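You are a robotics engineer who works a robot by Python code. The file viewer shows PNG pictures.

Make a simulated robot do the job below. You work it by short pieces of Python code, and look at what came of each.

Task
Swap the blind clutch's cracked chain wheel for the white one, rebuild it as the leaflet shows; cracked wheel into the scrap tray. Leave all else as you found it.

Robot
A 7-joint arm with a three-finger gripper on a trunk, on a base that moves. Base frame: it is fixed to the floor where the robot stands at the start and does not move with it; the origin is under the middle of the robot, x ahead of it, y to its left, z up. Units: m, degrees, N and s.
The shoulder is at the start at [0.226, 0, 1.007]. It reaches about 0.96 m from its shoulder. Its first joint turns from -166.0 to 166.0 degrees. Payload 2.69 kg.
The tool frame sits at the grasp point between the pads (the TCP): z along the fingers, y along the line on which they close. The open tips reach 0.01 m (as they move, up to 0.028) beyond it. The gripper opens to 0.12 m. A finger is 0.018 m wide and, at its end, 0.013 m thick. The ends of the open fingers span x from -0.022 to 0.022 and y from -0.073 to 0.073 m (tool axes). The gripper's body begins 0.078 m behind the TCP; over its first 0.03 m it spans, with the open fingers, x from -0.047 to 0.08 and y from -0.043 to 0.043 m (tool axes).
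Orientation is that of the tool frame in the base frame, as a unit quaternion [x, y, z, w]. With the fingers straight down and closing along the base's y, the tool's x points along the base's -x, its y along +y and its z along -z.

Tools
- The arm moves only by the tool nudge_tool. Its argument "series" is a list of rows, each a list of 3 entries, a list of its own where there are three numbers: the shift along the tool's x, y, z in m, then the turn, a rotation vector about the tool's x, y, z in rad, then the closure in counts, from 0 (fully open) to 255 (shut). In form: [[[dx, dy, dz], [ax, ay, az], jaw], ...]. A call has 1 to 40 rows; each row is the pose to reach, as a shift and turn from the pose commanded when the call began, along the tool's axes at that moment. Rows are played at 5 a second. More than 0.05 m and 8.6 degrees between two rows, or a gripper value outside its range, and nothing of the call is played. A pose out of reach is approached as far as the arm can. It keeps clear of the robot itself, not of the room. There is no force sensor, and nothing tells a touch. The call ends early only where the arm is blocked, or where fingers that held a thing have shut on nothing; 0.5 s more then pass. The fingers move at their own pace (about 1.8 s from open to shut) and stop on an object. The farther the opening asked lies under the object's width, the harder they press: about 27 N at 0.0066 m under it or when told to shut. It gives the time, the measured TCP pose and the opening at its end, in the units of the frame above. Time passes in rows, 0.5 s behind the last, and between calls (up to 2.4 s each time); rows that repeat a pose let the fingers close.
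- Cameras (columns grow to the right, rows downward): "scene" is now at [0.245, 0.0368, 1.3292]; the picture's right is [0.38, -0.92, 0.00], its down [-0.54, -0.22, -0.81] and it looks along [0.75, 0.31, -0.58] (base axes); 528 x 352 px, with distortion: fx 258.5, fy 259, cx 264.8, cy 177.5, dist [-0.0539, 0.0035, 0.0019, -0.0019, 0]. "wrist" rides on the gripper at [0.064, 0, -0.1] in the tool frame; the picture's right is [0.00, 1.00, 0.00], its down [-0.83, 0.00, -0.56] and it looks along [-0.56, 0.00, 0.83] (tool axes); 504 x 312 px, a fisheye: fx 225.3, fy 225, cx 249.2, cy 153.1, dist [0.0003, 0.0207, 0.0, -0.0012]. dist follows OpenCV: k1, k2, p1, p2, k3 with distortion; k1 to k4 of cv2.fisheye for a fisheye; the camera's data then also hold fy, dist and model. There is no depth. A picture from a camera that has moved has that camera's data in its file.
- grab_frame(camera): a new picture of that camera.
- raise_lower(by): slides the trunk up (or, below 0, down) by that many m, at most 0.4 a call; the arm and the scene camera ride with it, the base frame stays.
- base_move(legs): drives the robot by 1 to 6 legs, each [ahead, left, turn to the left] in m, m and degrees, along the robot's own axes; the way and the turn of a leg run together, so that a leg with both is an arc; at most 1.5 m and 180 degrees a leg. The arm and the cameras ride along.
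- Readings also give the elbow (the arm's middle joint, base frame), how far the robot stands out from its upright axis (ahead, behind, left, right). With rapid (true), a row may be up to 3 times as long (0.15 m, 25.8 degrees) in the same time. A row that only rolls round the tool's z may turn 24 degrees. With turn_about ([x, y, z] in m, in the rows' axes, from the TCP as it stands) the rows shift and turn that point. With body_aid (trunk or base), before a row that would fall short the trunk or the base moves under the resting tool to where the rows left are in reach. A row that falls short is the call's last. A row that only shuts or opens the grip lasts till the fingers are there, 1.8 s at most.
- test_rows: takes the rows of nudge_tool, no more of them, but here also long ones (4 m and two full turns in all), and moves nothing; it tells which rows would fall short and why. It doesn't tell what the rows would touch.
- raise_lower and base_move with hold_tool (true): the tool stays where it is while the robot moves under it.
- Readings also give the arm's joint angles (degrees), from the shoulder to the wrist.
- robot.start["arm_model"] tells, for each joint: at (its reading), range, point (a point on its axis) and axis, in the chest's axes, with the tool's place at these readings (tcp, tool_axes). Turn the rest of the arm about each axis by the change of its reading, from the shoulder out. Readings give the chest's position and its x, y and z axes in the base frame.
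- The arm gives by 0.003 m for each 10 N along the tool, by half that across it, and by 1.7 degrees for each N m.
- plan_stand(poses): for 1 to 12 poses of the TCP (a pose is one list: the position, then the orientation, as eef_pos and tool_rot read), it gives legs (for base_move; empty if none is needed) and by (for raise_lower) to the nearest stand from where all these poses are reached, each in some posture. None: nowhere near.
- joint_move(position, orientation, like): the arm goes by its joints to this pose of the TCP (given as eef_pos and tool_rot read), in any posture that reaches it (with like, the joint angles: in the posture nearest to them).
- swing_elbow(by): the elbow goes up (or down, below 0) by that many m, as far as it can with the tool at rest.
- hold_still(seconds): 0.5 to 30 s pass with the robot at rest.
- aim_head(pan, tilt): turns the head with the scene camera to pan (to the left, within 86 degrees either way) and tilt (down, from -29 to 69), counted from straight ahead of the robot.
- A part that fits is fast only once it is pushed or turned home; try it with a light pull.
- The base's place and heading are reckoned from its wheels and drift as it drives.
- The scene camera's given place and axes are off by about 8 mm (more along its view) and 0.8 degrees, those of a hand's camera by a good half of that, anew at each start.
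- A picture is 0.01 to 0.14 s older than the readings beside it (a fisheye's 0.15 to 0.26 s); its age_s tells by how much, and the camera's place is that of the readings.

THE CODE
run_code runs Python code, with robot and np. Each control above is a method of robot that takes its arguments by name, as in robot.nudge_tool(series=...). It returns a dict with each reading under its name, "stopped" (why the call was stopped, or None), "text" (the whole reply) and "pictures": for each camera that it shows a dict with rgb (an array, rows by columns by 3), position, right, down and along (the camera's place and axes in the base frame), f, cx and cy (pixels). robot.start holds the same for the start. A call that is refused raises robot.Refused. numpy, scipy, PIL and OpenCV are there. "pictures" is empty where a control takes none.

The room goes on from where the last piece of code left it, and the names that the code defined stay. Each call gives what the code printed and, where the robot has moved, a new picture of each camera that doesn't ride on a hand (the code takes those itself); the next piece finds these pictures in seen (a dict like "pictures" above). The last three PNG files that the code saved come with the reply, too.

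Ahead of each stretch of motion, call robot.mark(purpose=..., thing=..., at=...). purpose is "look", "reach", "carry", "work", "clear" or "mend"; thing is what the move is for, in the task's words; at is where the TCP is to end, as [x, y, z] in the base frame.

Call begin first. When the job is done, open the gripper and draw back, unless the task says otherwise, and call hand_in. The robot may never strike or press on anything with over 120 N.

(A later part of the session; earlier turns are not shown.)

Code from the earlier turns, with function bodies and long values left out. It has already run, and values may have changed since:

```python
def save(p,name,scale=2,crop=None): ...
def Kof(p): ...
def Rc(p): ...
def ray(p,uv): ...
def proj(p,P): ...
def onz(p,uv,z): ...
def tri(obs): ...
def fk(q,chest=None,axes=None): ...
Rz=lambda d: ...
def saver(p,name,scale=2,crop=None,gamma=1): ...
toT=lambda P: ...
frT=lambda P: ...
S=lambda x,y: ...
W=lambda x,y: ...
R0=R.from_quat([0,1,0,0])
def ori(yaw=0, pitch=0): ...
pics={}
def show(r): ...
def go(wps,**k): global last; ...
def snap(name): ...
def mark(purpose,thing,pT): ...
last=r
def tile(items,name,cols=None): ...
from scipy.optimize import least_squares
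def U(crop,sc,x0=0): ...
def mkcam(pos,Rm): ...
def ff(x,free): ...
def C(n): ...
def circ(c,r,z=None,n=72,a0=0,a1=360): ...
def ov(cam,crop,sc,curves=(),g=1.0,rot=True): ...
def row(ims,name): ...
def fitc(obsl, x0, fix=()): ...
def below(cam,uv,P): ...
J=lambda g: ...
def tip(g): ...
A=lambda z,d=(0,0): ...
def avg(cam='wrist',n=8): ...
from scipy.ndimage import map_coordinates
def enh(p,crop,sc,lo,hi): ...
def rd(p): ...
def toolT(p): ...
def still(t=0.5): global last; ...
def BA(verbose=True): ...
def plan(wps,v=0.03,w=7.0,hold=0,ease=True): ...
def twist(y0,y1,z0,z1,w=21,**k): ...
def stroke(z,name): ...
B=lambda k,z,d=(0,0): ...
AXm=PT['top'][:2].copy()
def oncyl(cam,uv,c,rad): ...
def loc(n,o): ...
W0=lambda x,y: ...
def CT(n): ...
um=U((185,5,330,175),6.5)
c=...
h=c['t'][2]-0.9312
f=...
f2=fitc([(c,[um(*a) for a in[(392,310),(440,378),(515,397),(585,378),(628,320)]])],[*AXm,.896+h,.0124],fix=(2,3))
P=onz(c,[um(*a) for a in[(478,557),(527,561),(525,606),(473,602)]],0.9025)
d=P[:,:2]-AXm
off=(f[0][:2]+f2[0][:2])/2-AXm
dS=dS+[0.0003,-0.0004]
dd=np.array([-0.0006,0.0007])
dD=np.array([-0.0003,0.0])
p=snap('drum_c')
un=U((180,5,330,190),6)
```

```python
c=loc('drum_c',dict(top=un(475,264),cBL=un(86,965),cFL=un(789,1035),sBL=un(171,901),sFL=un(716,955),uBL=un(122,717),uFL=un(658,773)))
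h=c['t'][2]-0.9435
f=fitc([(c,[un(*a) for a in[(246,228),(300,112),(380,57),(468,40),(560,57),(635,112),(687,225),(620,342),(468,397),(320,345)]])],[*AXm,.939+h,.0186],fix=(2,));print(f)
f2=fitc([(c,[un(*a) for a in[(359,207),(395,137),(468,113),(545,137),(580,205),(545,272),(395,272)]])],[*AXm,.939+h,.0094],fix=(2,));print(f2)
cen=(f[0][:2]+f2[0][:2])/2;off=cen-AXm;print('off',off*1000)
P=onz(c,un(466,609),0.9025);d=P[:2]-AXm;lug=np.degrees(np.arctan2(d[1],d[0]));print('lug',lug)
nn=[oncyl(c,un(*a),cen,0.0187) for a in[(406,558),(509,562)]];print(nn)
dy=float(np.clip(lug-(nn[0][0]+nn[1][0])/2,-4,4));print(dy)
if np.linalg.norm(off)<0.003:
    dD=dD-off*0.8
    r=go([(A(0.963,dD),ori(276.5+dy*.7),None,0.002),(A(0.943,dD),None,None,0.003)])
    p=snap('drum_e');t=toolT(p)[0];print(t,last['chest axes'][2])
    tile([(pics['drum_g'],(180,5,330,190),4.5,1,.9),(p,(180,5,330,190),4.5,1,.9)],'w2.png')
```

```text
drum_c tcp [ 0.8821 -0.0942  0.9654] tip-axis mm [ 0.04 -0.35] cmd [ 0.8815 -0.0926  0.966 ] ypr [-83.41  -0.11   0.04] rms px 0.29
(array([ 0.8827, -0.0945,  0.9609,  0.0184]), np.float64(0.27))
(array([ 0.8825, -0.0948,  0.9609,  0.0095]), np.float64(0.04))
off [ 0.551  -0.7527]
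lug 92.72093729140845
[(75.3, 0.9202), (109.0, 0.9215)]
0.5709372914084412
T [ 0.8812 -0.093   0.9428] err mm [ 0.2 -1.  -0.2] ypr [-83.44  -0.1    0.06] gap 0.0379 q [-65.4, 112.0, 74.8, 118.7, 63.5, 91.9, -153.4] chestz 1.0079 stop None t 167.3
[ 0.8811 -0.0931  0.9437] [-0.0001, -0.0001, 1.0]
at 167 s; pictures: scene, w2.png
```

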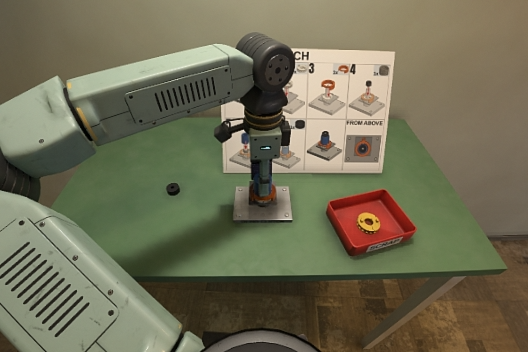

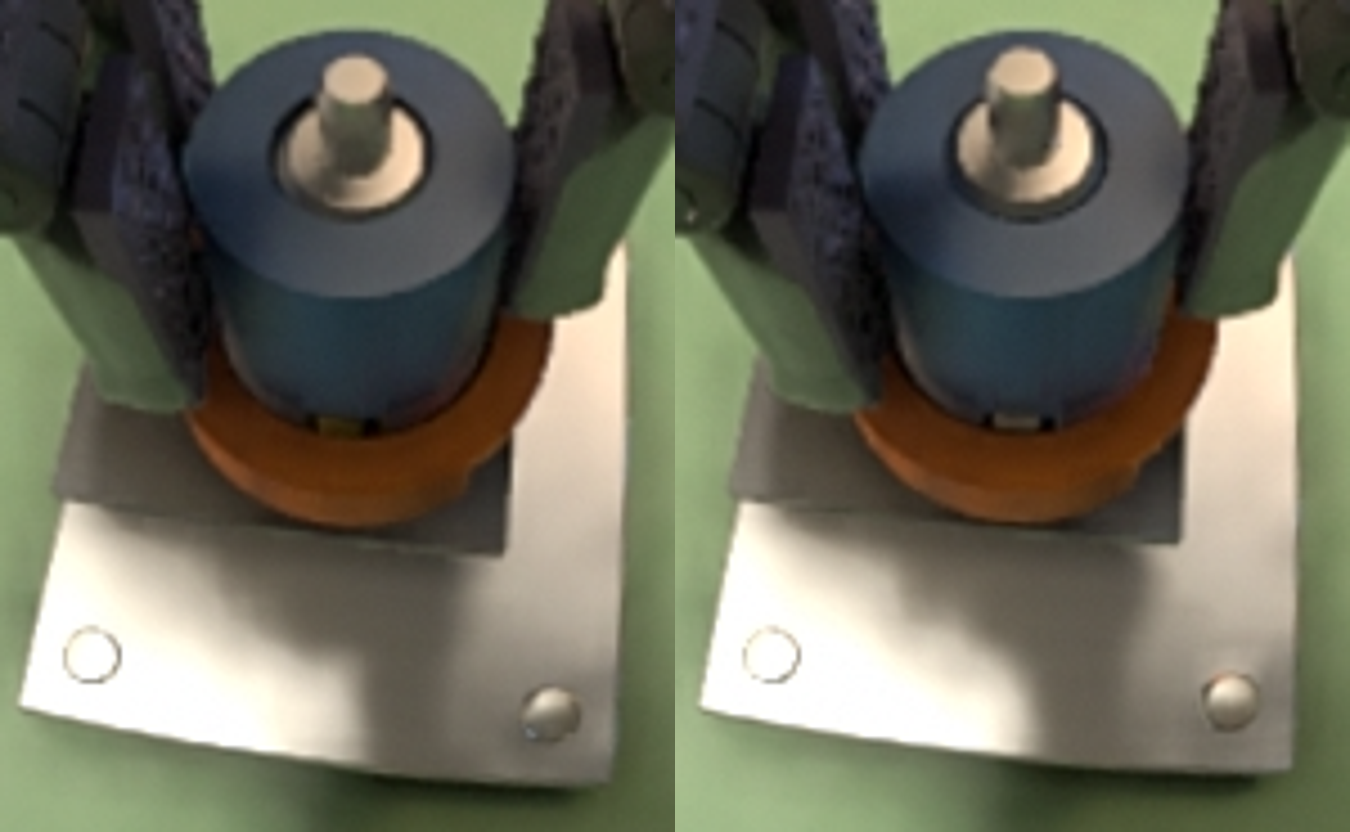

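```python
mark('clear','blue drum',A(0.99))
r=go([(A(0.9437,dD+[0,-0.0003]),None,J(.05))]);p=snap('drum_rel2')
mark('reach','black cap',B('cap',0.8795))
r=go([(A(0.97,dD),None,None,0.016),(A(0.995,(0,0.004)),None,None,0.022),([0.89,-0.04,1.0],ori(279),J(.048)),([0.911,0.08,0.962],ori(284),J(.045)),(B('cap',0.915,(0,-0.002)),ori(285),None,0.025),(B('cap',0.889),None,None,0.012),(B('cap',0.8795),None,None,0.005)])
p=snap('cap_r');print(toolT(p)[0],last['chest axes'][2],toolT(pics['cap_rel'])[0])
tile([(pics['cap_rel'],(180,60,330,200),4.5,1,.7),(p,(180,60,330,200),4.5,1,.7)],'w3.png')
tile([(pics['cap_d_s'],(240,163,288,213),13,0,.8),(pics['cap_r_s'],(240,163,288,213),13,0,.8)],'s.png')
```

```text
T [ 0.8813 -0.093   0.9425] err mm [ 0.3 -0.7 -1.2] ypr [-83.44  -0.1    0.06] gap 0.0502 q [-65.4, 112.0, 74.8, 118.7, 63.5, 91.8, -153.3] chestz 1.0071 stop None t 168.1
T [0.9204 0.1228 0.8794] err mm [ 0.4 -2.2 -0.1] ypr [-75.13  -0.31   0.15] gap 0.0441 q [-80.8, 101.9, 83.3, 104.6, 76.6, 93.0, -129.8] chestz 1.0063 stop None t 172.0
[0.9213 0.124  0.8788] [-0.0001, 0.0, 1.0] [0.9209 0.1228 0.8783]
at 172 s; pictures: scene, w3.png, s.png
```

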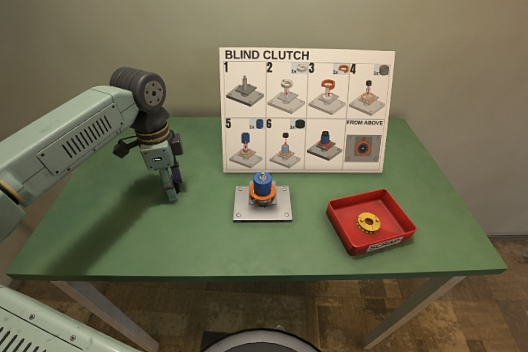

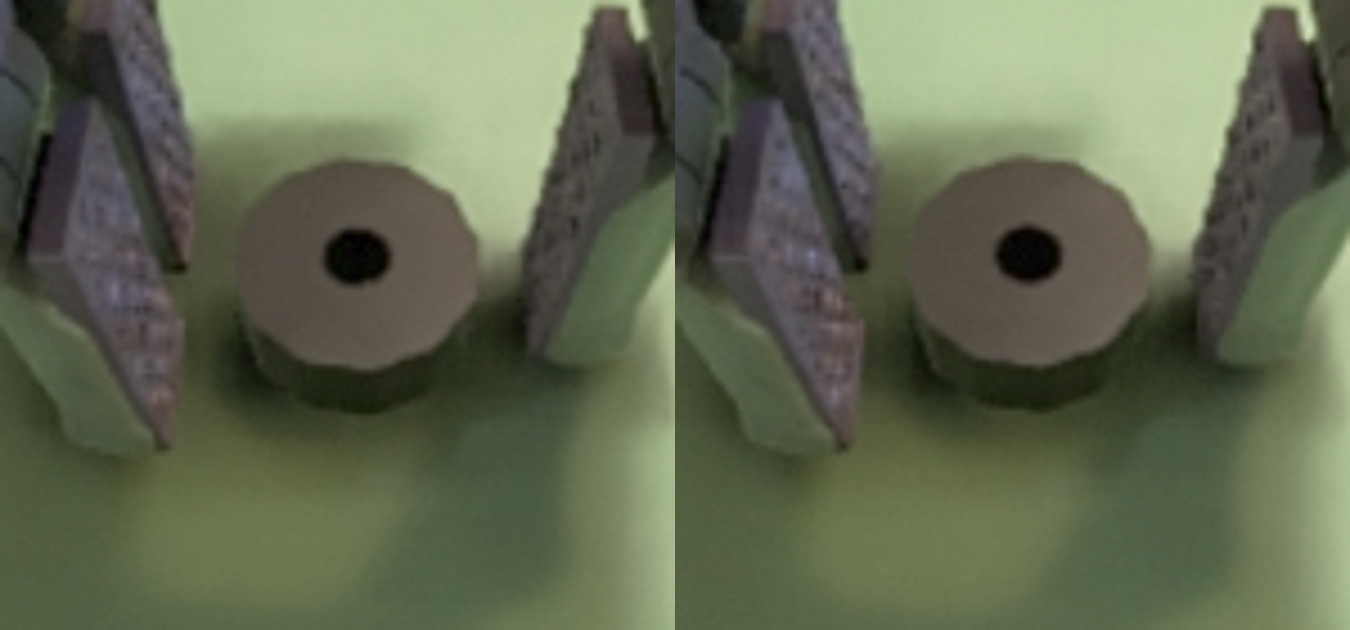

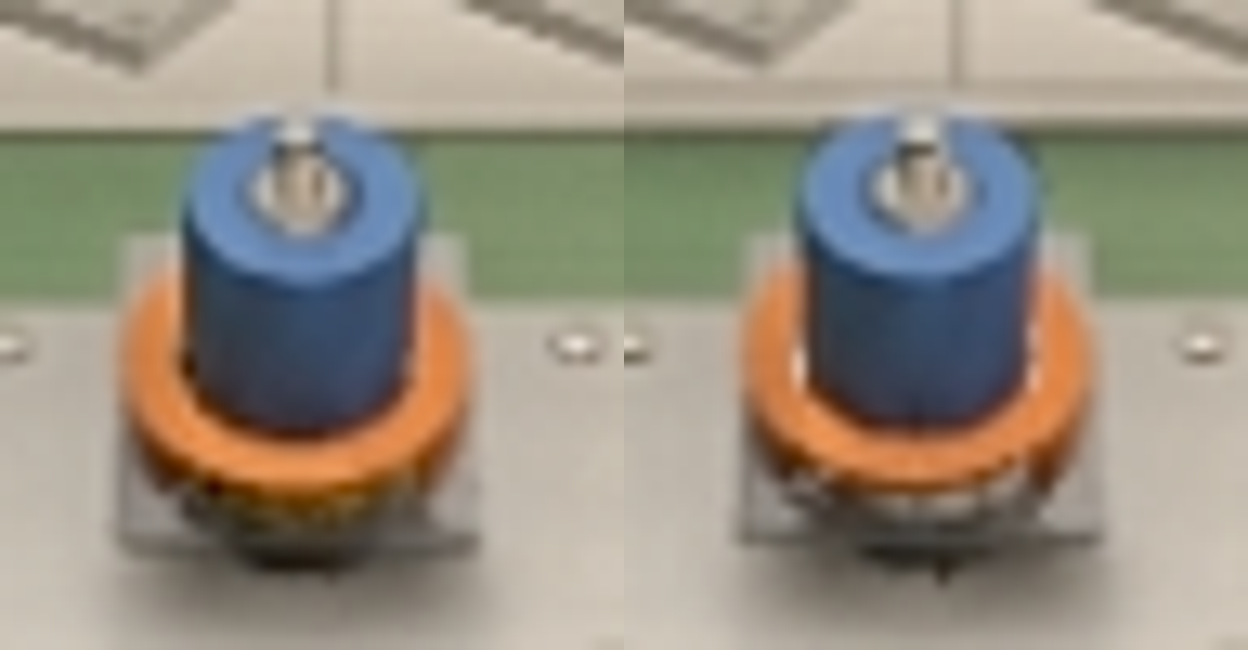

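```python
r=go([(B('cap',0.8798),None,J(.02))]);snap('cap_r2')
dC=np.array([0.0,0.0])
mark('carry','black cap',A(0.974))
r=go([(B('cap',0.895),None,None,0.012),([0.911,0.085,0.96],None,None),([0.889,-0.045,1.006],None,None),(A(1.002,(0,0.004)),None,None,0.022),(A(0.9858,dC),None,None,0.007)],hold=1)
p=snap('cap_c');print(toolT(p)[0],last['chest axes'][2]);p['rgb']=avg()['rgb']
tile([(p,(180,5,330,190),6,1,.8)],'w2.png')
tile([(pics['cap_t7'],(180,5,330,190),6,1,.8)],'w3.png')
```

```text
T [0.9204 0.1228 0.8796] err mm [ 0.4 -2.2 -0.2] ypr [-75.13  -0.31   0.15] gap 0.0278 q [-80.8, 101.9, 83.3, 104.6, 76.5, 93.0, -129.8] chestz 1.0063 stop None t 173.3
T [ 0.8824 -0.0938  0.9837] err mm [ 0.6 -1.2 -2.1] ypr [-75.13   0.    -0.26] gap 0.0278 q [-65.7, 116.1, 71.6, 114.6, 58.4, 94.2, -159.3] chestz 1.0064 stop None t 176.8
[ 0.8822 -0.0942  0.9848] [0.0, 0.0, 1.0]
frame diff 12.173310100393433
at 177 s; pictures: scene, w2.png, w3.png
```

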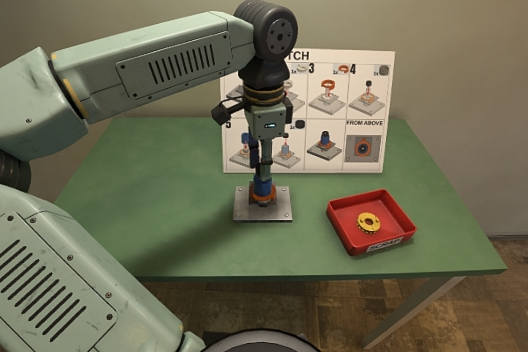

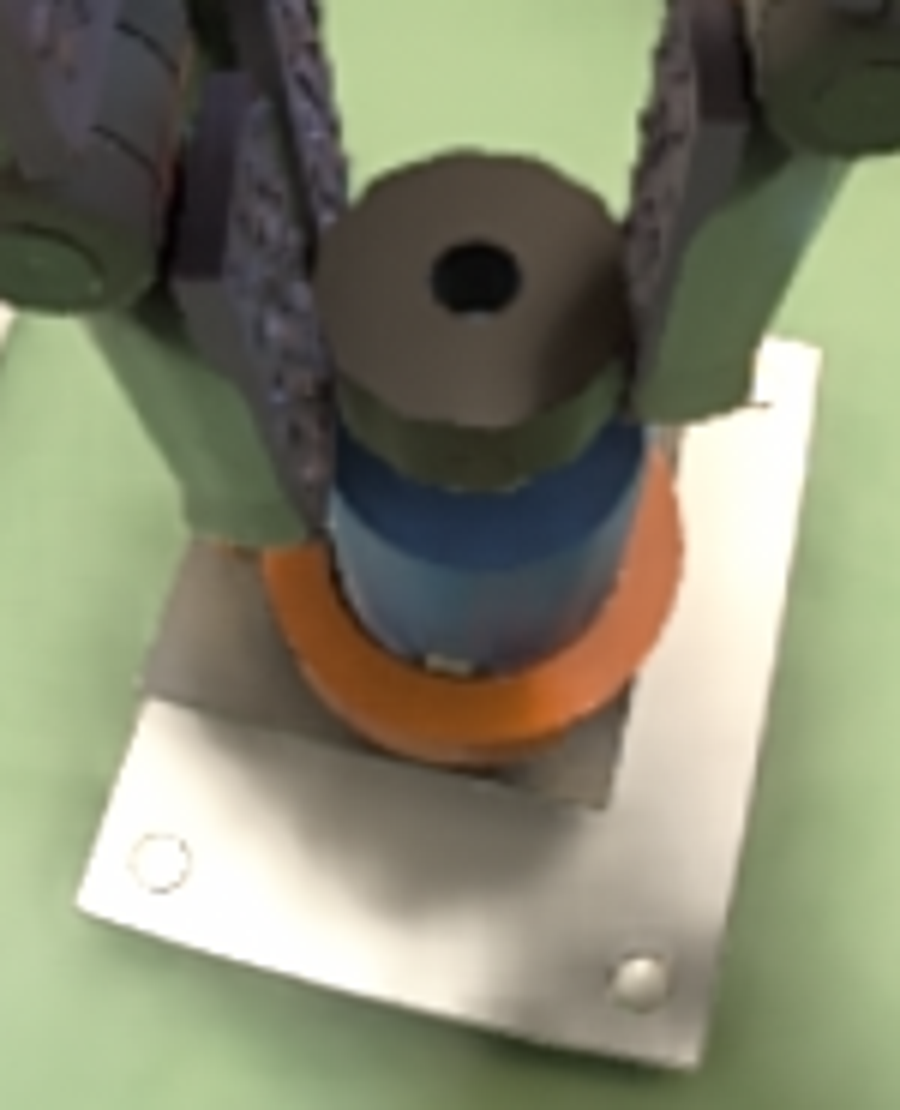

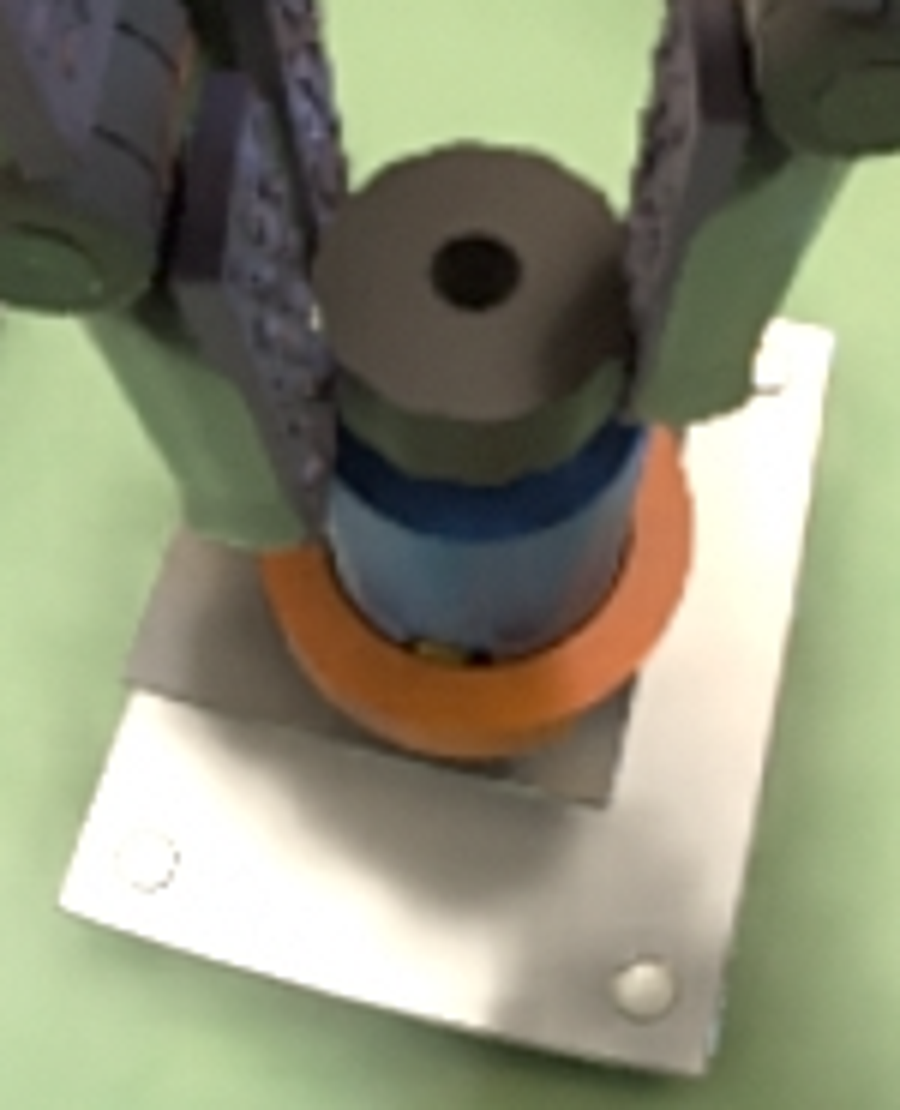

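```python
c7=loc('cap_t7',dict(cBL=un(58,906),cFL=un(706,1074),cFR=un(835,331),sBL=un(149,860),sFL=un(644,990),uBL=un(123,681),uFL=un(607,806)))
c=loc('cap_c',dict(cBL=un(75,906),cFL=un(697,1067),cFR=un(823,348),sBL=un(161,861),sFL=un(639,984),uBL=un(138,693),uFL=un(604,810)))
h7=onz(c7,un(476,270),c7['t'][2]-0.016);h=onz(c,un(476,278),c['t'][2]-0.017)
print((h7[:2]-AXm)*1000,(h[:2]-AXm)*1000)
off=h[:2]-(AXm+h7[:2])/2;print('off',off*1000)
if np.linalg.norm(off)<0.002:
    dC=dC-off
    r=go([(A(0.984,dC),None,None,0.0015),(A(0.9735,dC),None,None,0.0025)])
    p=snap('cap_e');t=toolT(p)[0];print(t,last['chest axes'][2])
    row([enh(pics[n],(220,98,285,172),7,10,h) for n,h in(('cap_t6',140),('cap_t7',140),('cap_e',140))],'w2.png')
```

```text
cap_t7 tcp [ 0.8819 -0.0939  0.9768] tip-axis mm [-0.05 -0.03] cmd [ 0.8823 -0.0927  0.978 ] ypr [-74.9   -0.14   0.12] rms px 0.39
cap_c tcp [ 0.8824 -0.0929  0.9851] tip-axis mm [0.25 0.93] cmd [ 0.8818 -0.0926  0.9858] ypr [-75.09  -0.09  -0.23] rms px 0.34
[ 0.0053 -0.7633] [0.3074 0.4508]
off [0.3047 0.8324]
T [ 0.8821 -0.0949  0.9737] err mm [ 0.6 -1.5  0.2] ypr [-75.13  -0.1   -0.21] gap 0.0278 q [-65.8, 115.6, 72.6, 115.7, 59.4, 93.0, -159.7] chestz 1.0065 stop None t 178.6
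[ 0.8821 -0.0947  0.9742] [-0.0002, -0.0001, 1.0]
at 179 s; pictures: scene, w2.png
```

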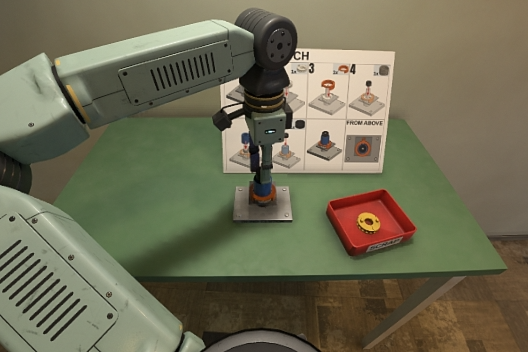

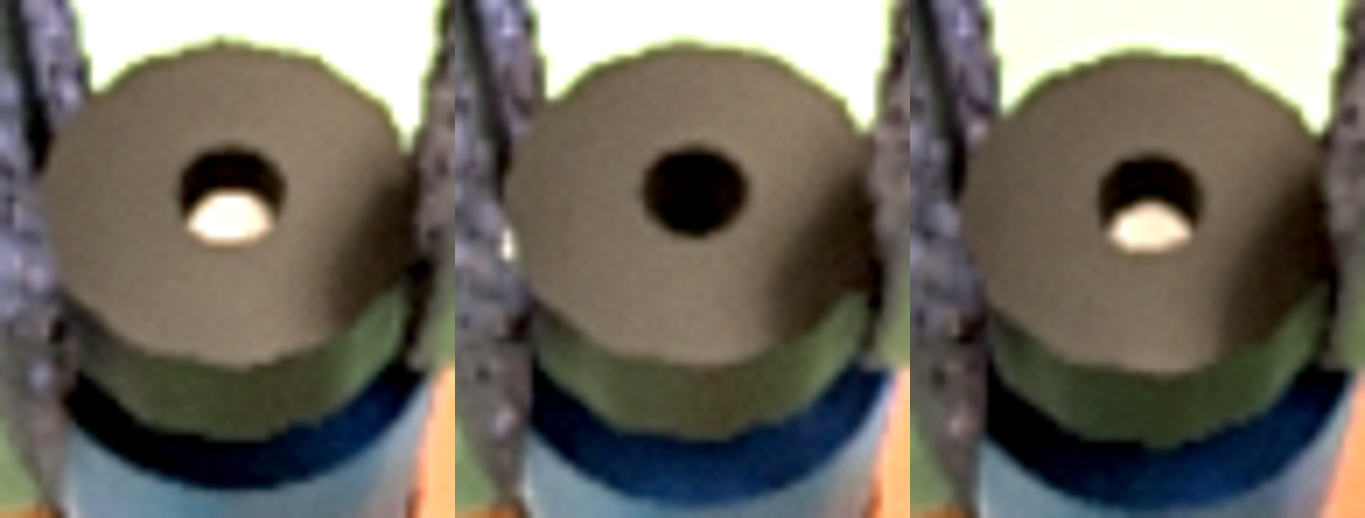

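```python
AX=np.array([0.8819,-0.0929])
def screw(z,name,y1=-45,back=True):
    mark('work','black cap',A(z-0.0016))
    if back:
        go([(A(z),None,J(.040))],hold=1)
        twist(-45,285,z,z)
        snap(name+'o')
        go([(None,None,J(.018))])
    r=twist(285,y1,z-0.0003,z-0.0003-0.0013*(285-y1)/330)
    p=snap(name);print('  ',r['chest axes'][2],toolT(p)[0])
screw(0.9735,'sc1',back=False)
screw(0.9736,'sc2')
row([enh(pics[n],(220,98,285,172),5,10,140) for n in('sc1','sc2o','sc2','b0')],'w2.png')
```

```text
T [ 0.8818 -0.0926  0.974 ] err mm [-0.1  0.3  2.1] ypr [-44.96  -0.22   0.05] gap 0.0278 q [-60.9, 103.1, 66.1, 115.9, 67.0, 104.6, 164.1] chestz 1.0067 stop None t 182.6
   [-0.0003, -0.0001, 1.0] [ 0.882  -0.0937  0.9733]
T [ 0.8817 -0.0926  0.9738] err mm [-0.2  0.3  0.2] ypr [-45.07  -0.11   0.02] gap 0.0402 q [-60.9, 103.1, 66.0, 116.0, 66.9, 104.6, 164.1] chestz 1.0065 stop None t 183.1
T [ 0.8809 -0.0944  0.9723] err mm [-1.  -1.5 -1.3] ypr [-75.13   0.     0.  ] gap 0.0402 q [-65.9, 116.1, 73.1, 116.2, 59.4, 92.5, -159.7] chestz 1.0066 stop None t 187.0
T [ 0.881  -0.0945  0.9724] err mm [-0.9 -1.6 -1.2] ypr [-75.23  -0.21  -0.15] gap 0.0285 q [-66.0, 115.9, 73.0, 116.1, 59.3, 92.4, -159.5] chestz 1.0066 stop None t 187.8
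T [ 0.881  -0.0939  0.9714] err mm [-0.9 -1.  -0.6] ypr [-44.84   0.11  -0.02] gap 0.0285 q [-60.7, 103.0, 66.3, 116.1, 67.2, 104.8, 163.9] chestz 1.0063 stop None t 191.7
   [-0.0002, -0.0001, 1.0] [ 0.8812 -0.0945  0.9709]
at 192 s; pictures: scene, w2.png
```

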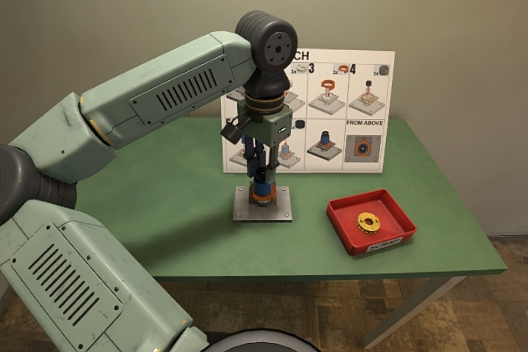

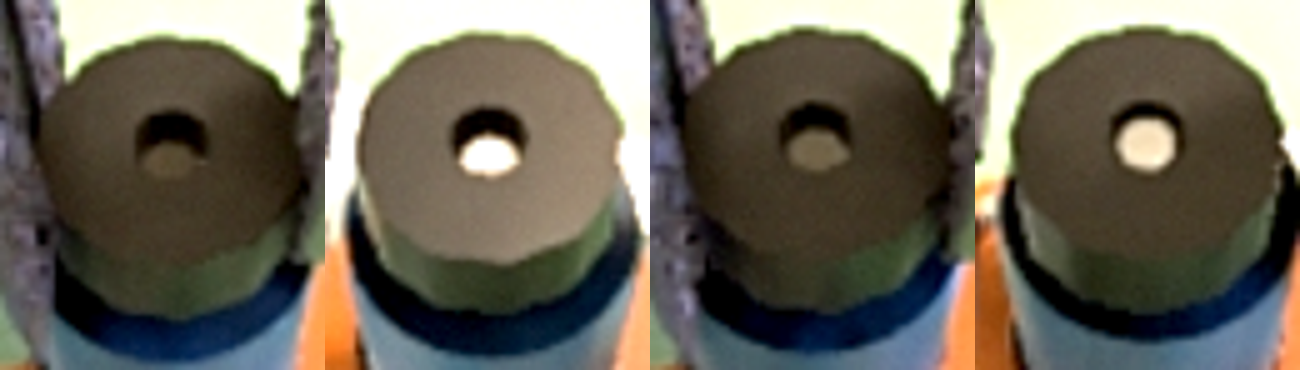

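```python
AX=np.array([0.8822,-0.0927])
screw(0.9728,'sc3')
screw(0.9717,'sc4')
row([enh(pics[n],(220,98,285,172),5,10,140) for n in('sc3o','cap_t5','sc4o','cap_t4')],'w.png')
row([enh(pics[n],(220,98,285,172),5,10,140) for n in('sc2','sc3','sc4','b0')],'w2.png')
```

```text
T [ 0.8828 -0.0935  0.9715] err mm [ 0.6 -0.8 -1.3] ypr [-45.07   0.14   0.09] gap 0.0395 q [-60.7, 103.0, 66.2, 115.8, 67.2, 104.9, 164.2] chestz 1.0063 stop None t 192.5
T [ 0.8811 -0.094   0.9721] err mm [-1.1 -1.3 -0.7] ypr [-74.98   0.     0.  ] gap 0.0395 q [-65.9, 115.9, 73.0, 116.2, 59.6, 92.5, -159.9] chestz 1.0066 stop None t 196.5
T [ 0.8807 -0.0941  0.972 ] err mm [-1.5 -1.4 -0.8] ypr [-74.72   0.05   0.1 ] gap 0.0284 q [-65.9, 115.9, 73.1, 116.1, 59.4, 92.5, -160.0] chestz 1.0066 stop None t 197.5
T [ 0.8818 -0.095   0.9706] err mm [-0.4 -2.3 -0.6] ypr [-45.18   0.22  -0.05] gap 0.0284 q [-60.8, 103.2, 66.5, 116.1, 67.0, 104.5, 164.2] chestz 1.0069 stop None t 201.4
   [-0.0003, -0.0001, 1.0] [ 0.8814 -0.0951  0.9704]
T [ 0.8817 -0.0936  0.971 ] err mm [-0.5 -0.9 -0.7] ypr [-44.84   0.2   -0.16] gap 0.0404 q [-60.7, 103.2, 66.6, 116.0, 67.1, 104.5, 164.0] chestz 1.0068 stop None t 202.1
T [ 0.8817 -0.0943  0.9694] err mm [-0.5 -1.6 -2.3] ypr [-74.82  -0.05   0.15] gap 0.0404 q [-65.9, 115.6, 73.1, 116.2, 59.8, 92.4, -160.0] chestz 1.0066 stop None t 206.1
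T [ 0.8812 -0.0943  0.9692] err mm [-1.  -1.6 -2.5] ypr [-74.82  -0.1    0.05] gap 0.0275 q [-65.9, 115.6, 73.1, 116.2, 59.8, 92.5, -160.0] chestz 1.0066 stop None t 206.9
T [ 0.8825 -0.0945  0.9694] err mm [ 0.3 -1.8 -0.7] ypr [-44.96   0.11  -0.02] gap 0.0275 q [-61.2, 103.7, 67.0, 116.3, 67.0, 103.7, 164.4] chestz 1.0071 stop None t 210.8
   [0.0, 0.0, 1.0] [ 0.8823 -0.0941  0.969 ]
at 211 s; pictures: scene, w.png, w2.png
```

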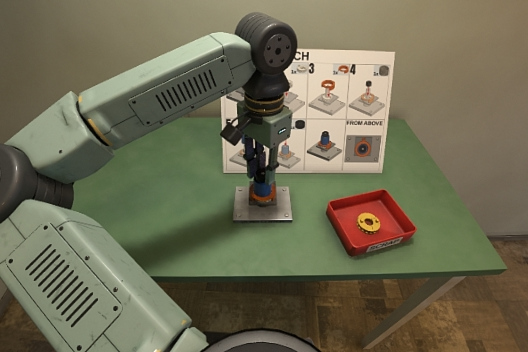

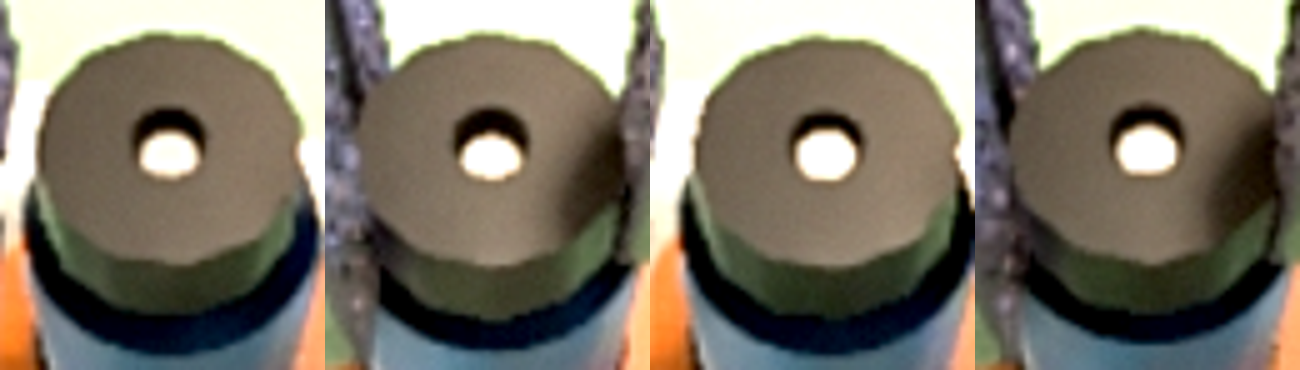

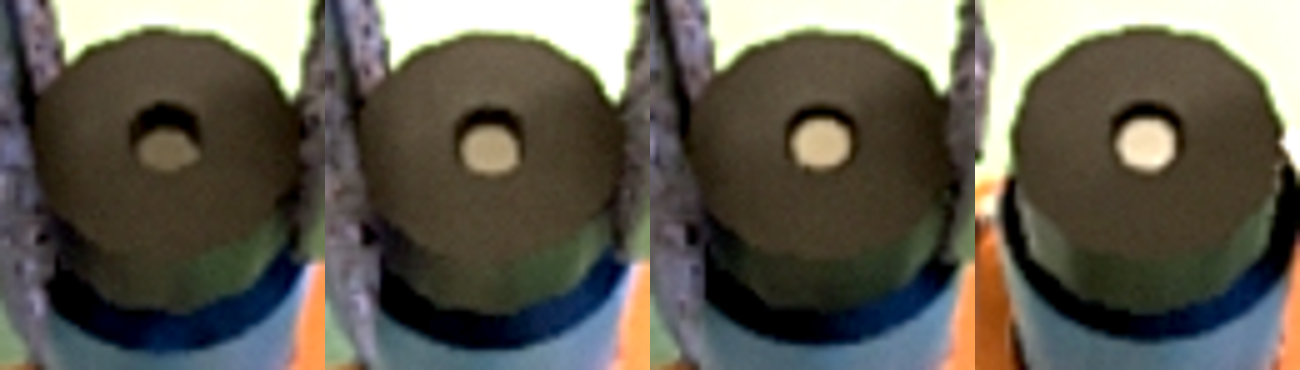

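```python
def capstate(n):
    c=CT(n);img=np.asarray(c['rgb']).astype(float);G=img[...,1];z=-0.0165
    # hole centre from the dark ring
    cen=np.array([0.0005,0.]);
    for it in range(3):
        an=np.radians(np.arange(-56,57,2.));rr=np.linspace(0.012,0.0185,66);pts=[]
        for a in an:
            P=np.c_[cen[0]+rr*np.cos(a),cen[1]+rr*np.sin(a),np.full(len(rr),z)];uv=proj(c,P);g=map_coordinates(G,[uv[:,1],uv[:,0]],order=3)
            lo=g[:10].mean();hi=g.max()
            if hi-lo<50: continue
            k=np.argmax(g>(lo+hi)/2);r_=np.interp((lo+hi)/2,g[k-1:k+1],rr[k-1:k+1]);pts.append(cen+r_*np.array([np.cos(a),np.sin(a)]))
        pts=np.array(pts)
        def f(x):
            d=pts-x[:2];a=np.arctan2(d[:,1],d[:,0]);b=(a-x[2])%(np.pi/6)-np.pi/12
            return (np.hypot(*d.T)*np.cos(b)-0.0146)*1000
        so=min([least_squares(f,[*cen,ph],x_scale=[1e-3,1e-3,.1],loss='soft_l1',f_scale=.15) for ph in np.radians([0,7,15,22])],key=lambda s_:s_.cost);cen=so.x[:2]
    xs=np.linspace(0.007,-0.004,111);uv=proj(c,np.c_[cen[0]+xs,np.full(111,cen[1]),np.full(111,z)]);g=map_coordinates(img.mean(2),[uv[:,1],uv[:,0]],order=3)
    k0=np.argmin(g[:80]);top=g[:10].mean();hi=g[k0:].max()
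    a=xs[np.argmax(g<(top+g[k0])/2)];b=xs[k0+np.argmax(g[k0:]>(hi+g[k0])/2)]
    return n,'phase',round(float((np.degrees(so.x[2])+15)%30-15),1),'crescent mm',round((a-b)*1000,2),'pin edge',round(b*1000,2),'gap',pics[n]['gap'],'rms',round(float(np.std(so.fun)),2)
for n in ['a3','a4','cap_t1','cap_t2','cap_t3b','b0','cap_t4','cap_t5','cap_t6','cap_t7','cap_e','sc1','sc2o','sc2','sc3o','sc3','sc4o','sc4']:print(*capstate(n))
```

```text
a3 phase 1.2 crescent mm 1.8 pin edge 2.2 gap 0.0475 rms 0.09
a4 phase 2.5 crescent mm 2.0 pin edge 1.8 gap 0.0373 rms 0.12
cap_t1 phase 1.4 crescent mm 1.7 pin edge 2.1 gap 0.0287 rms 0.12
cap_t2 phase 1.8 crescent mm 2.3 pin edge 1.8 gap 0.0287 rms 0.12
cap_t3b phase 1.7 crescent mm 2.3 pin edge 1.5 gap 0.0287 rms 0.13
b0 phase 0.9 crescent mm 2.4 pin edge 1.2 gap 0.0398 rms 0.14
cap_t4 phase 3.2 crescent mm 3.0 pin edge 0.6 gap 0.0283 rms 0.09
cap_t5 phase 3.7 crescent mm 3.9 pin edge -0.1 gap 0.0284 rms 0.12
cap_t6 phase 3.6 crescent mm 4.5 pin edge -0.8 gap 0.0284 rms 0.08
cap_t7 phase 6.3 crescent mm 1.5 pin edge 2.3 gap 0.0279 rms 0.08
cap_e phase 7.0 crescent mm 4.7 pin edge -0.7 gap 0.0278 rms 0.08
sc1 phase 7.1 crescent mm 4.3 pin edge -0.3 gap 0.0278 rms 0.09
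sc2o phase 9.2 crescent mm 3.9 pin edge -0.2 gap 0.0402 rms 0.08
sc2 phase 7.8 crescent mm 3.6 pin edge 0.2 gap 0.0285 rms 0.11
sc3o phase 8.9 crescent mm 3.3 pin edge 0.5 gap 0.0395 rms 0.09
sc3 phase 8.8 crescent mm 2.5 pin edge 1.2 gap 0.0284 rms 0.08
sc4o phase 8.6 crescent mm 2.7 pin edge 1.1 gap 0.0404 rms 0.1
sc4 phase 7.4 crescent mm 2.0 pin edge 1.8 gap 0.0275 rms 0.08
at 211 s; pictures: none, as the robot has not moved
```

```python
mark('work','black cap',A(0.9695))
go([(A(0.9705),None,J(.040))],hold=1)
twist(-45,285,0.9705,0.9705);snap('sc5o');print(*capstate('sc5o'))
go([(None,None,J(.018))])
r=go([(A(0.9695),ori(170),None)],w=14,hold=1);p=snap('sc5');print(r['chest axes'][2],toolT(p)[0],(toolT(p)[1]*R0.inv()).as_euler('ZYX',degrees=True))
try: print(*capstate('sc5'))
except Exception as e: print(e)
row([enh(pics[n],(220,98,285,172),7,10,140) for n in('sc5o','sc5','cap_t2')],'w2.png')
```

```text
T [ 0.8824 -0.0946  0.9694] err mm [ 0.2 -1.9 -1.1] ypr [-44.96   0.11  -0.02] gap 0.0401 q [-61.2, 103.6, 66.9, 116.3, 67.0, 103.7, 164.4] chestz 1.0071 stop None t 211.8
T [ 0.8825 -0.0949  0.9699] err mm [ 0.3 -2.2 -0.6] ypr [-74.87  -0.21   0.1 ] gap 0.0401 q [-65.9, 115.6, 73.2, 116.4, 59.8, 92.2, -160.0] chestz 1.007 stop None t 215.7
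sc5o phase 7.9 crescent mm 2.1 pin edge 1.9 gap 0.0401 rms 0.1
T [ 0.8808 -0.0948  0.968 ] err mm [-1.4 -2.1 -2.5] ypr [-74.87  -0.15  -0.05] gap 0.0288 q [-65.9, 115.6, 73.2, 116.4, 59.7, 92.3, -160.0] chestz 1.0069 stop None t 216.7
T [ 0.8825 -0.0934  0.9694] err mm [ 0.3 -0.7 -0.1] ypr [170.52  -0.23  -0.02] gap 0.0283 q [-62.5, 106.9, 68.9, 116.0, 64.9, 100.6, -49.4] chestz 1.0072 stop None t 219.2
[-0.0004, 0.0001, 1.0] [ 0.8821 -0.094   0.9691] [170.4225  -0.2605   0.0773]
sc5 phase 11.1 crescent mm 1.9 pin edge 2.3 gap 0.0283 rms 0.07
at 219 s; pictures: scene, w2.png
```

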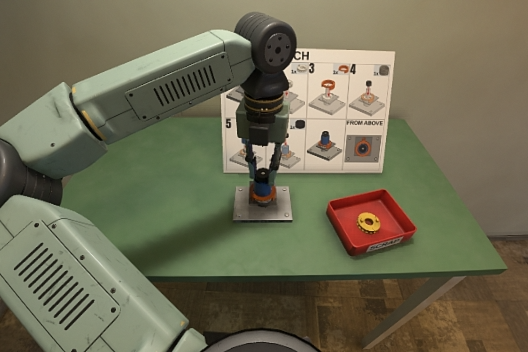

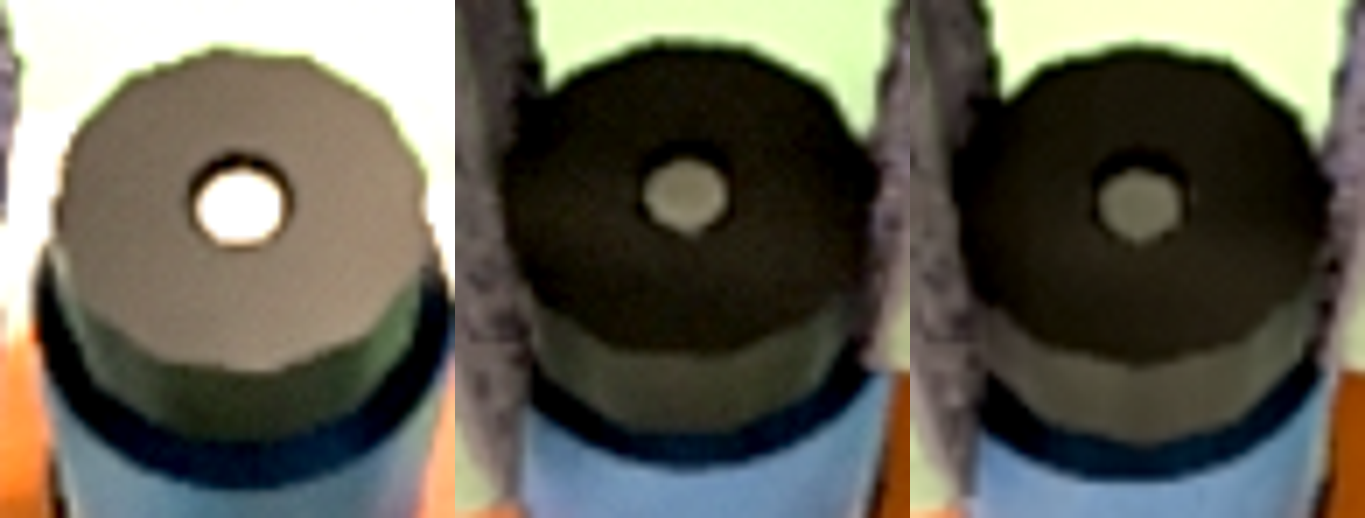

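```python
mark('work','black cap',A(0.9697))
r=go([(A(0.9697),ori(158),None)],w=5,hold=1);p=snap('sc6');print(r['chest axes'][2],toolT(p)[0],(toolT(p)[1]*R0.inv()).as_euler('ZYX',degrees=True))
p['rgb']=avg()['rgb']
print(*capstate('sc6'))
row([enh(pics[n],(220,98,285,172),7,10,140) for n in('sc5','sc6','a4')],'w2.png')
saver(p,'w.png',2.7,None,.8)
```

```text
T [ 0.8834 -0.0943  0.9691] err mm [ 1.2 -1.6 -0.6] ypr [158.8   -0.11  -0.  ] gap 0.028 q [-61.7, 105.3, 67.9, 116.0, 66.1, 102.3, -38.5] chestz 1.0072 stop None t 220.5
[0.0002, 0.0001, 1.0] [ 0.8831 -0.0946  0.9695] [158.6808  -0.1177  -0.0627]
frame diff 8.737317273775608
sc6 phase -14.4 crescent mm 1.5 pin edge 2.2 gap 0.028 rms 0.1
at 221 s; pictures: scene, w2.png, w.png
```

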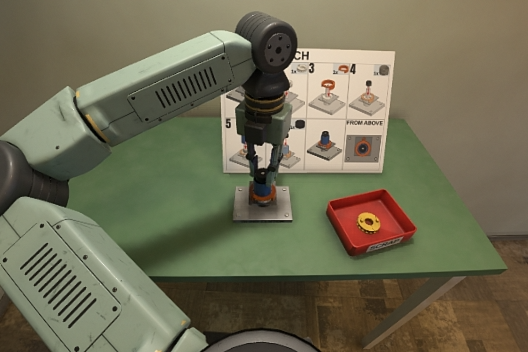

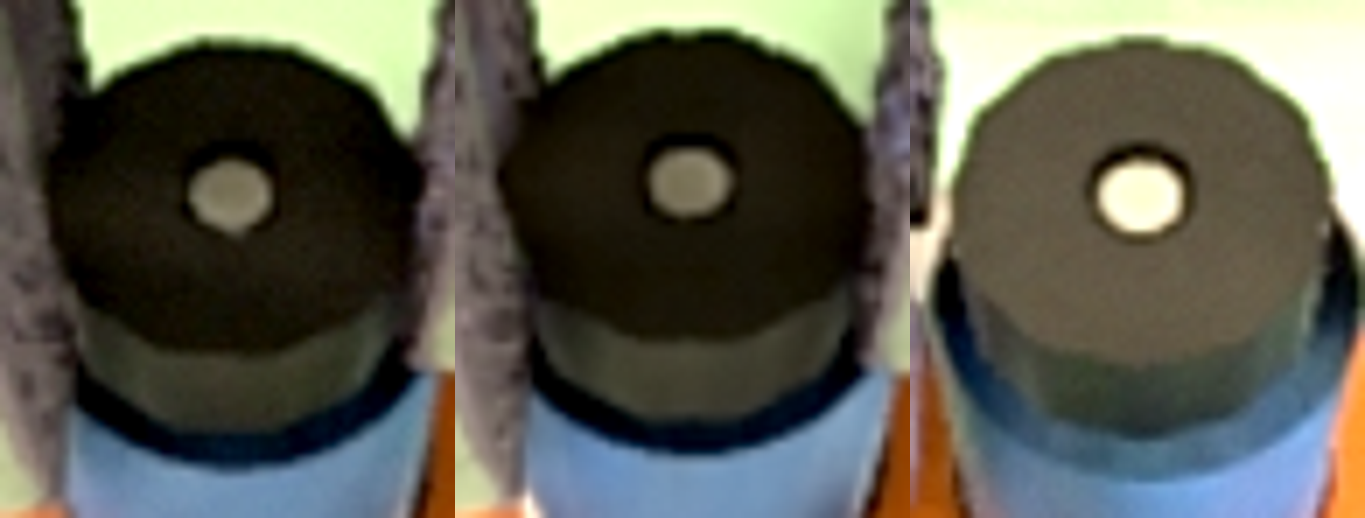

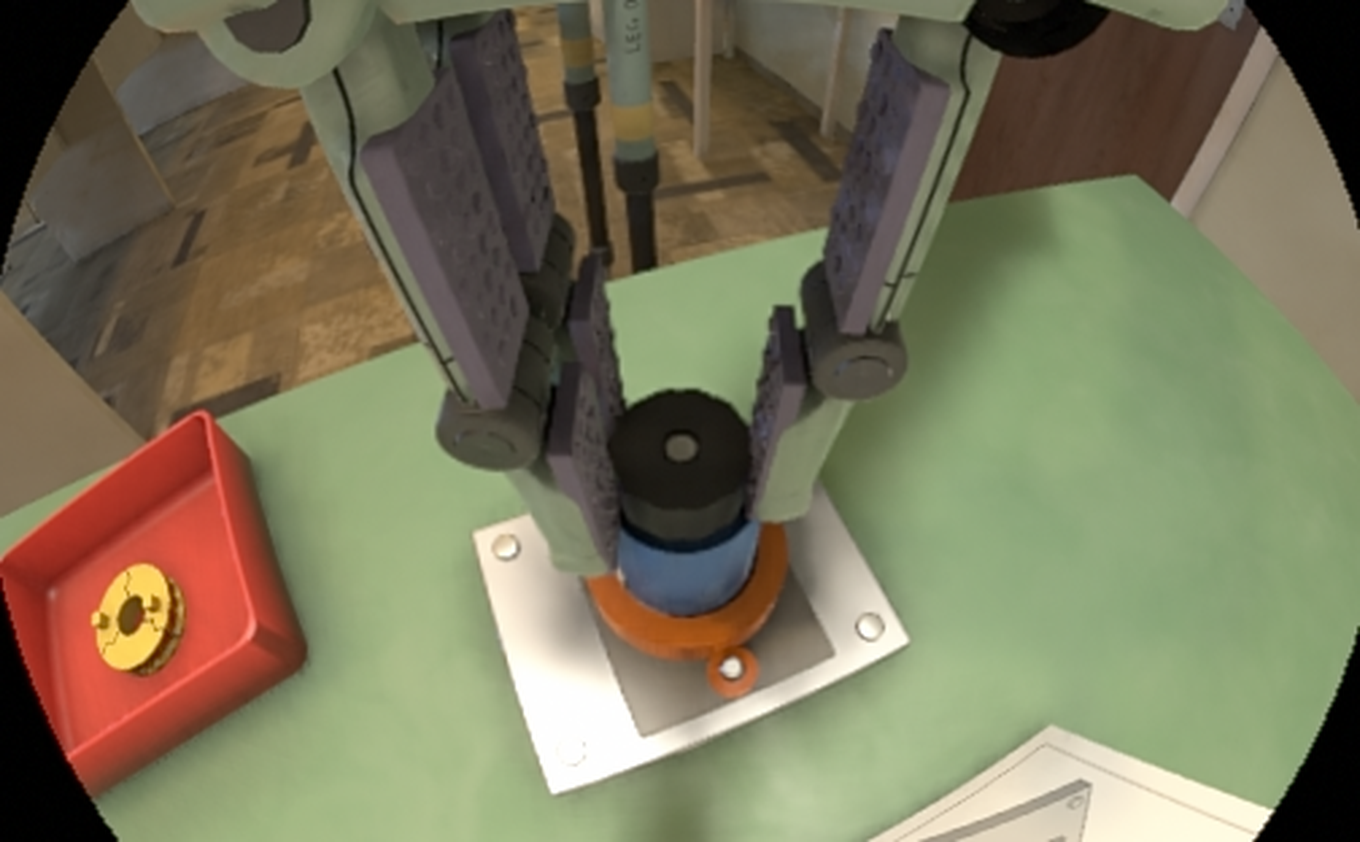

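```python
mark('work','black cap',A(0.9735))
r=go([(A(0.9735),ori(158.6),None,0.002)]);p=snap('pull');t=toolT(p)[0];print(r['chest axes'][2],t);print(*capstate('pull'))
if t[2]<0.9712:
    mark('clear','blind clutch',[0.80,0.03,1.06])
    r=go([(A(0.9705),None,J(.045))],hold=1);p=snap('rel');print(*capstate('rel'))
    r=go([(A(1.0),None,J(.07),0.014),([0.865,-0.07,1.035],None,J(.095),0.025),([0.80,0.03,1.06],None,0)],hold=1)
    p=snap('end');saver(p,'w.png',2.7,None,1)
    tile([(pics['a0_s'],(228,160,298,228),9.5,0,.8),(pics['end_s'],(228,160,298,228),9.5,0,.8)],'s.png')
```

```text
T [ 0.8834 -0.0943  0.9691] err mm [ 1.2 -1.6 -4.4] ypr [158.69  -0.11  -0.  ] gap 0.028 q [-61.8, 105.3, 67.8, 116.1, 66.0, 102.2, -38.5] chestz 1.0066 stop None t 221.4
[0.0008, 0.0004, 1.0] [ 0.8827 -0.095   0.9692]
pull phase -13.4 crescent mm 1.6 pin edge 2.2 gap 0.028 rms 0.09
T [ 0.8815 -0.0928  0.9702] err mm [-0.7 -0.1 -0.3] ypr [158.69   0.     0.  ] gap 0.045 q [-61.8, 105.3, 67.7, 116.1, 65.9, 102.3, -38.5] chestz 1.007 stop None t 222.1
rel phase -13.3 crescent mm 1.9 pin edge 2.4 gap 0.045 rms 0.08
T [0.8001 0.0294 1.0599] err mm [ 0.1 -0.6 -0.1] ypr [158.46  -0.12   0.34] gap 0.1192 q [-87.0, 110.9, 54.5, 115.7, 53.3, 109.4, -20.5] chestz 1.0079 stop None t 224.5
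at 225 s; pictures: scene, w.png, s.png
```

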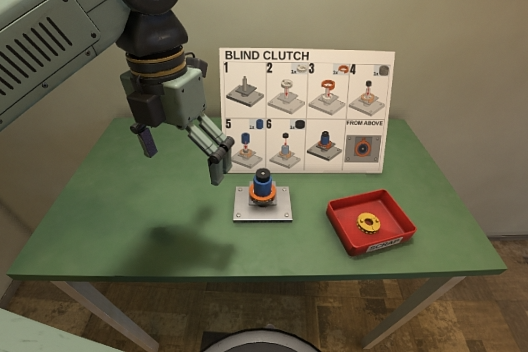

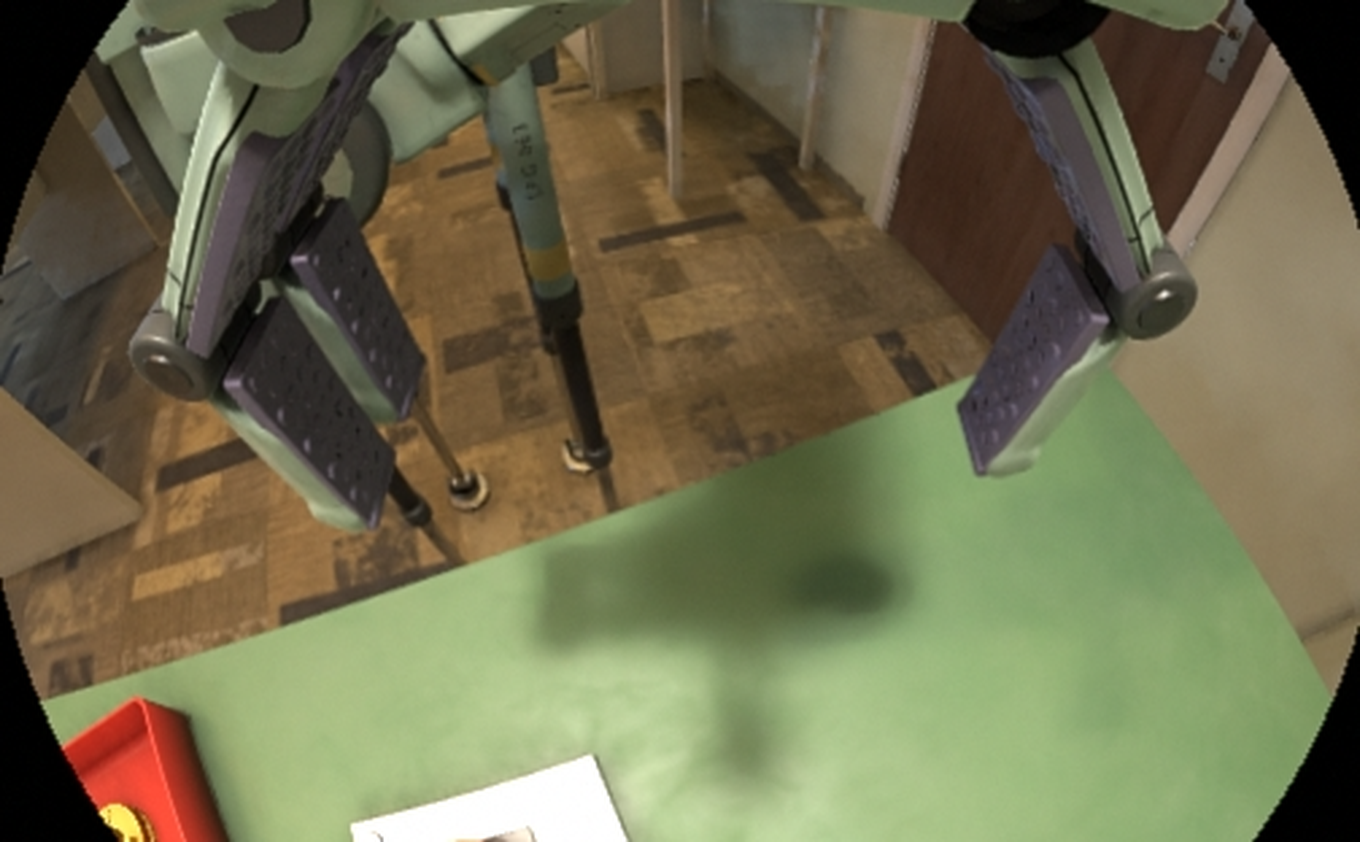

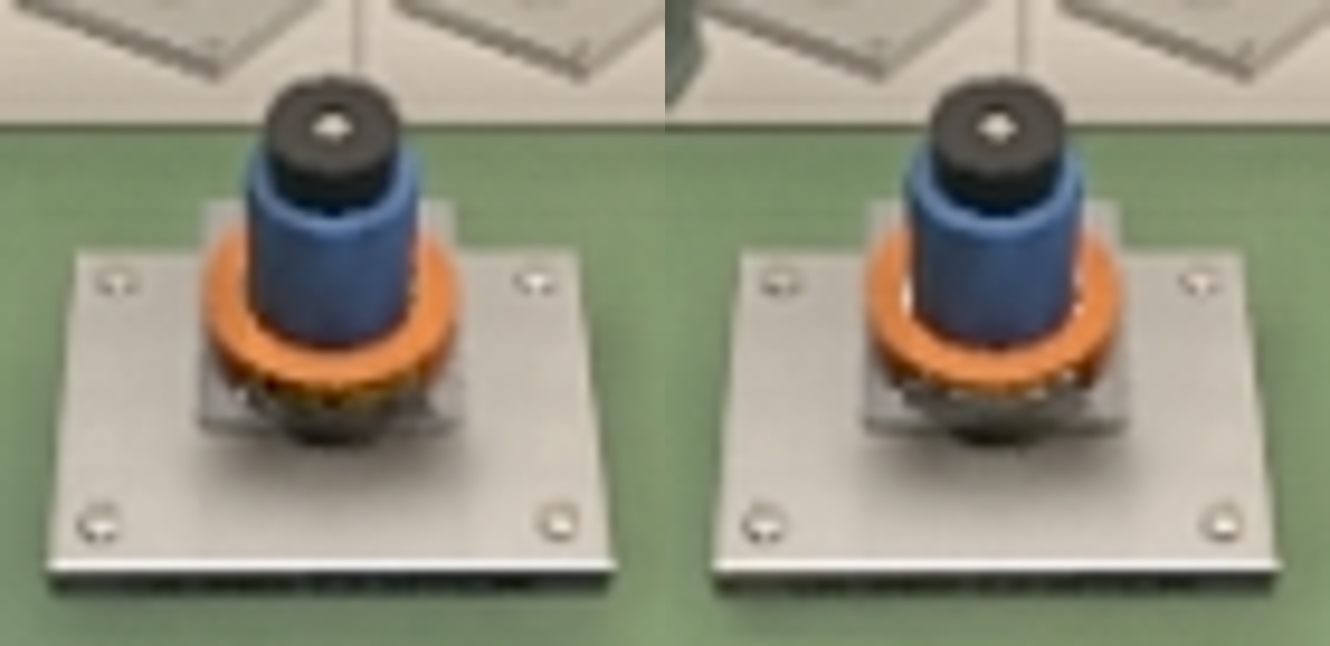

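Request:
hand_in()

```text
Handed in.
```

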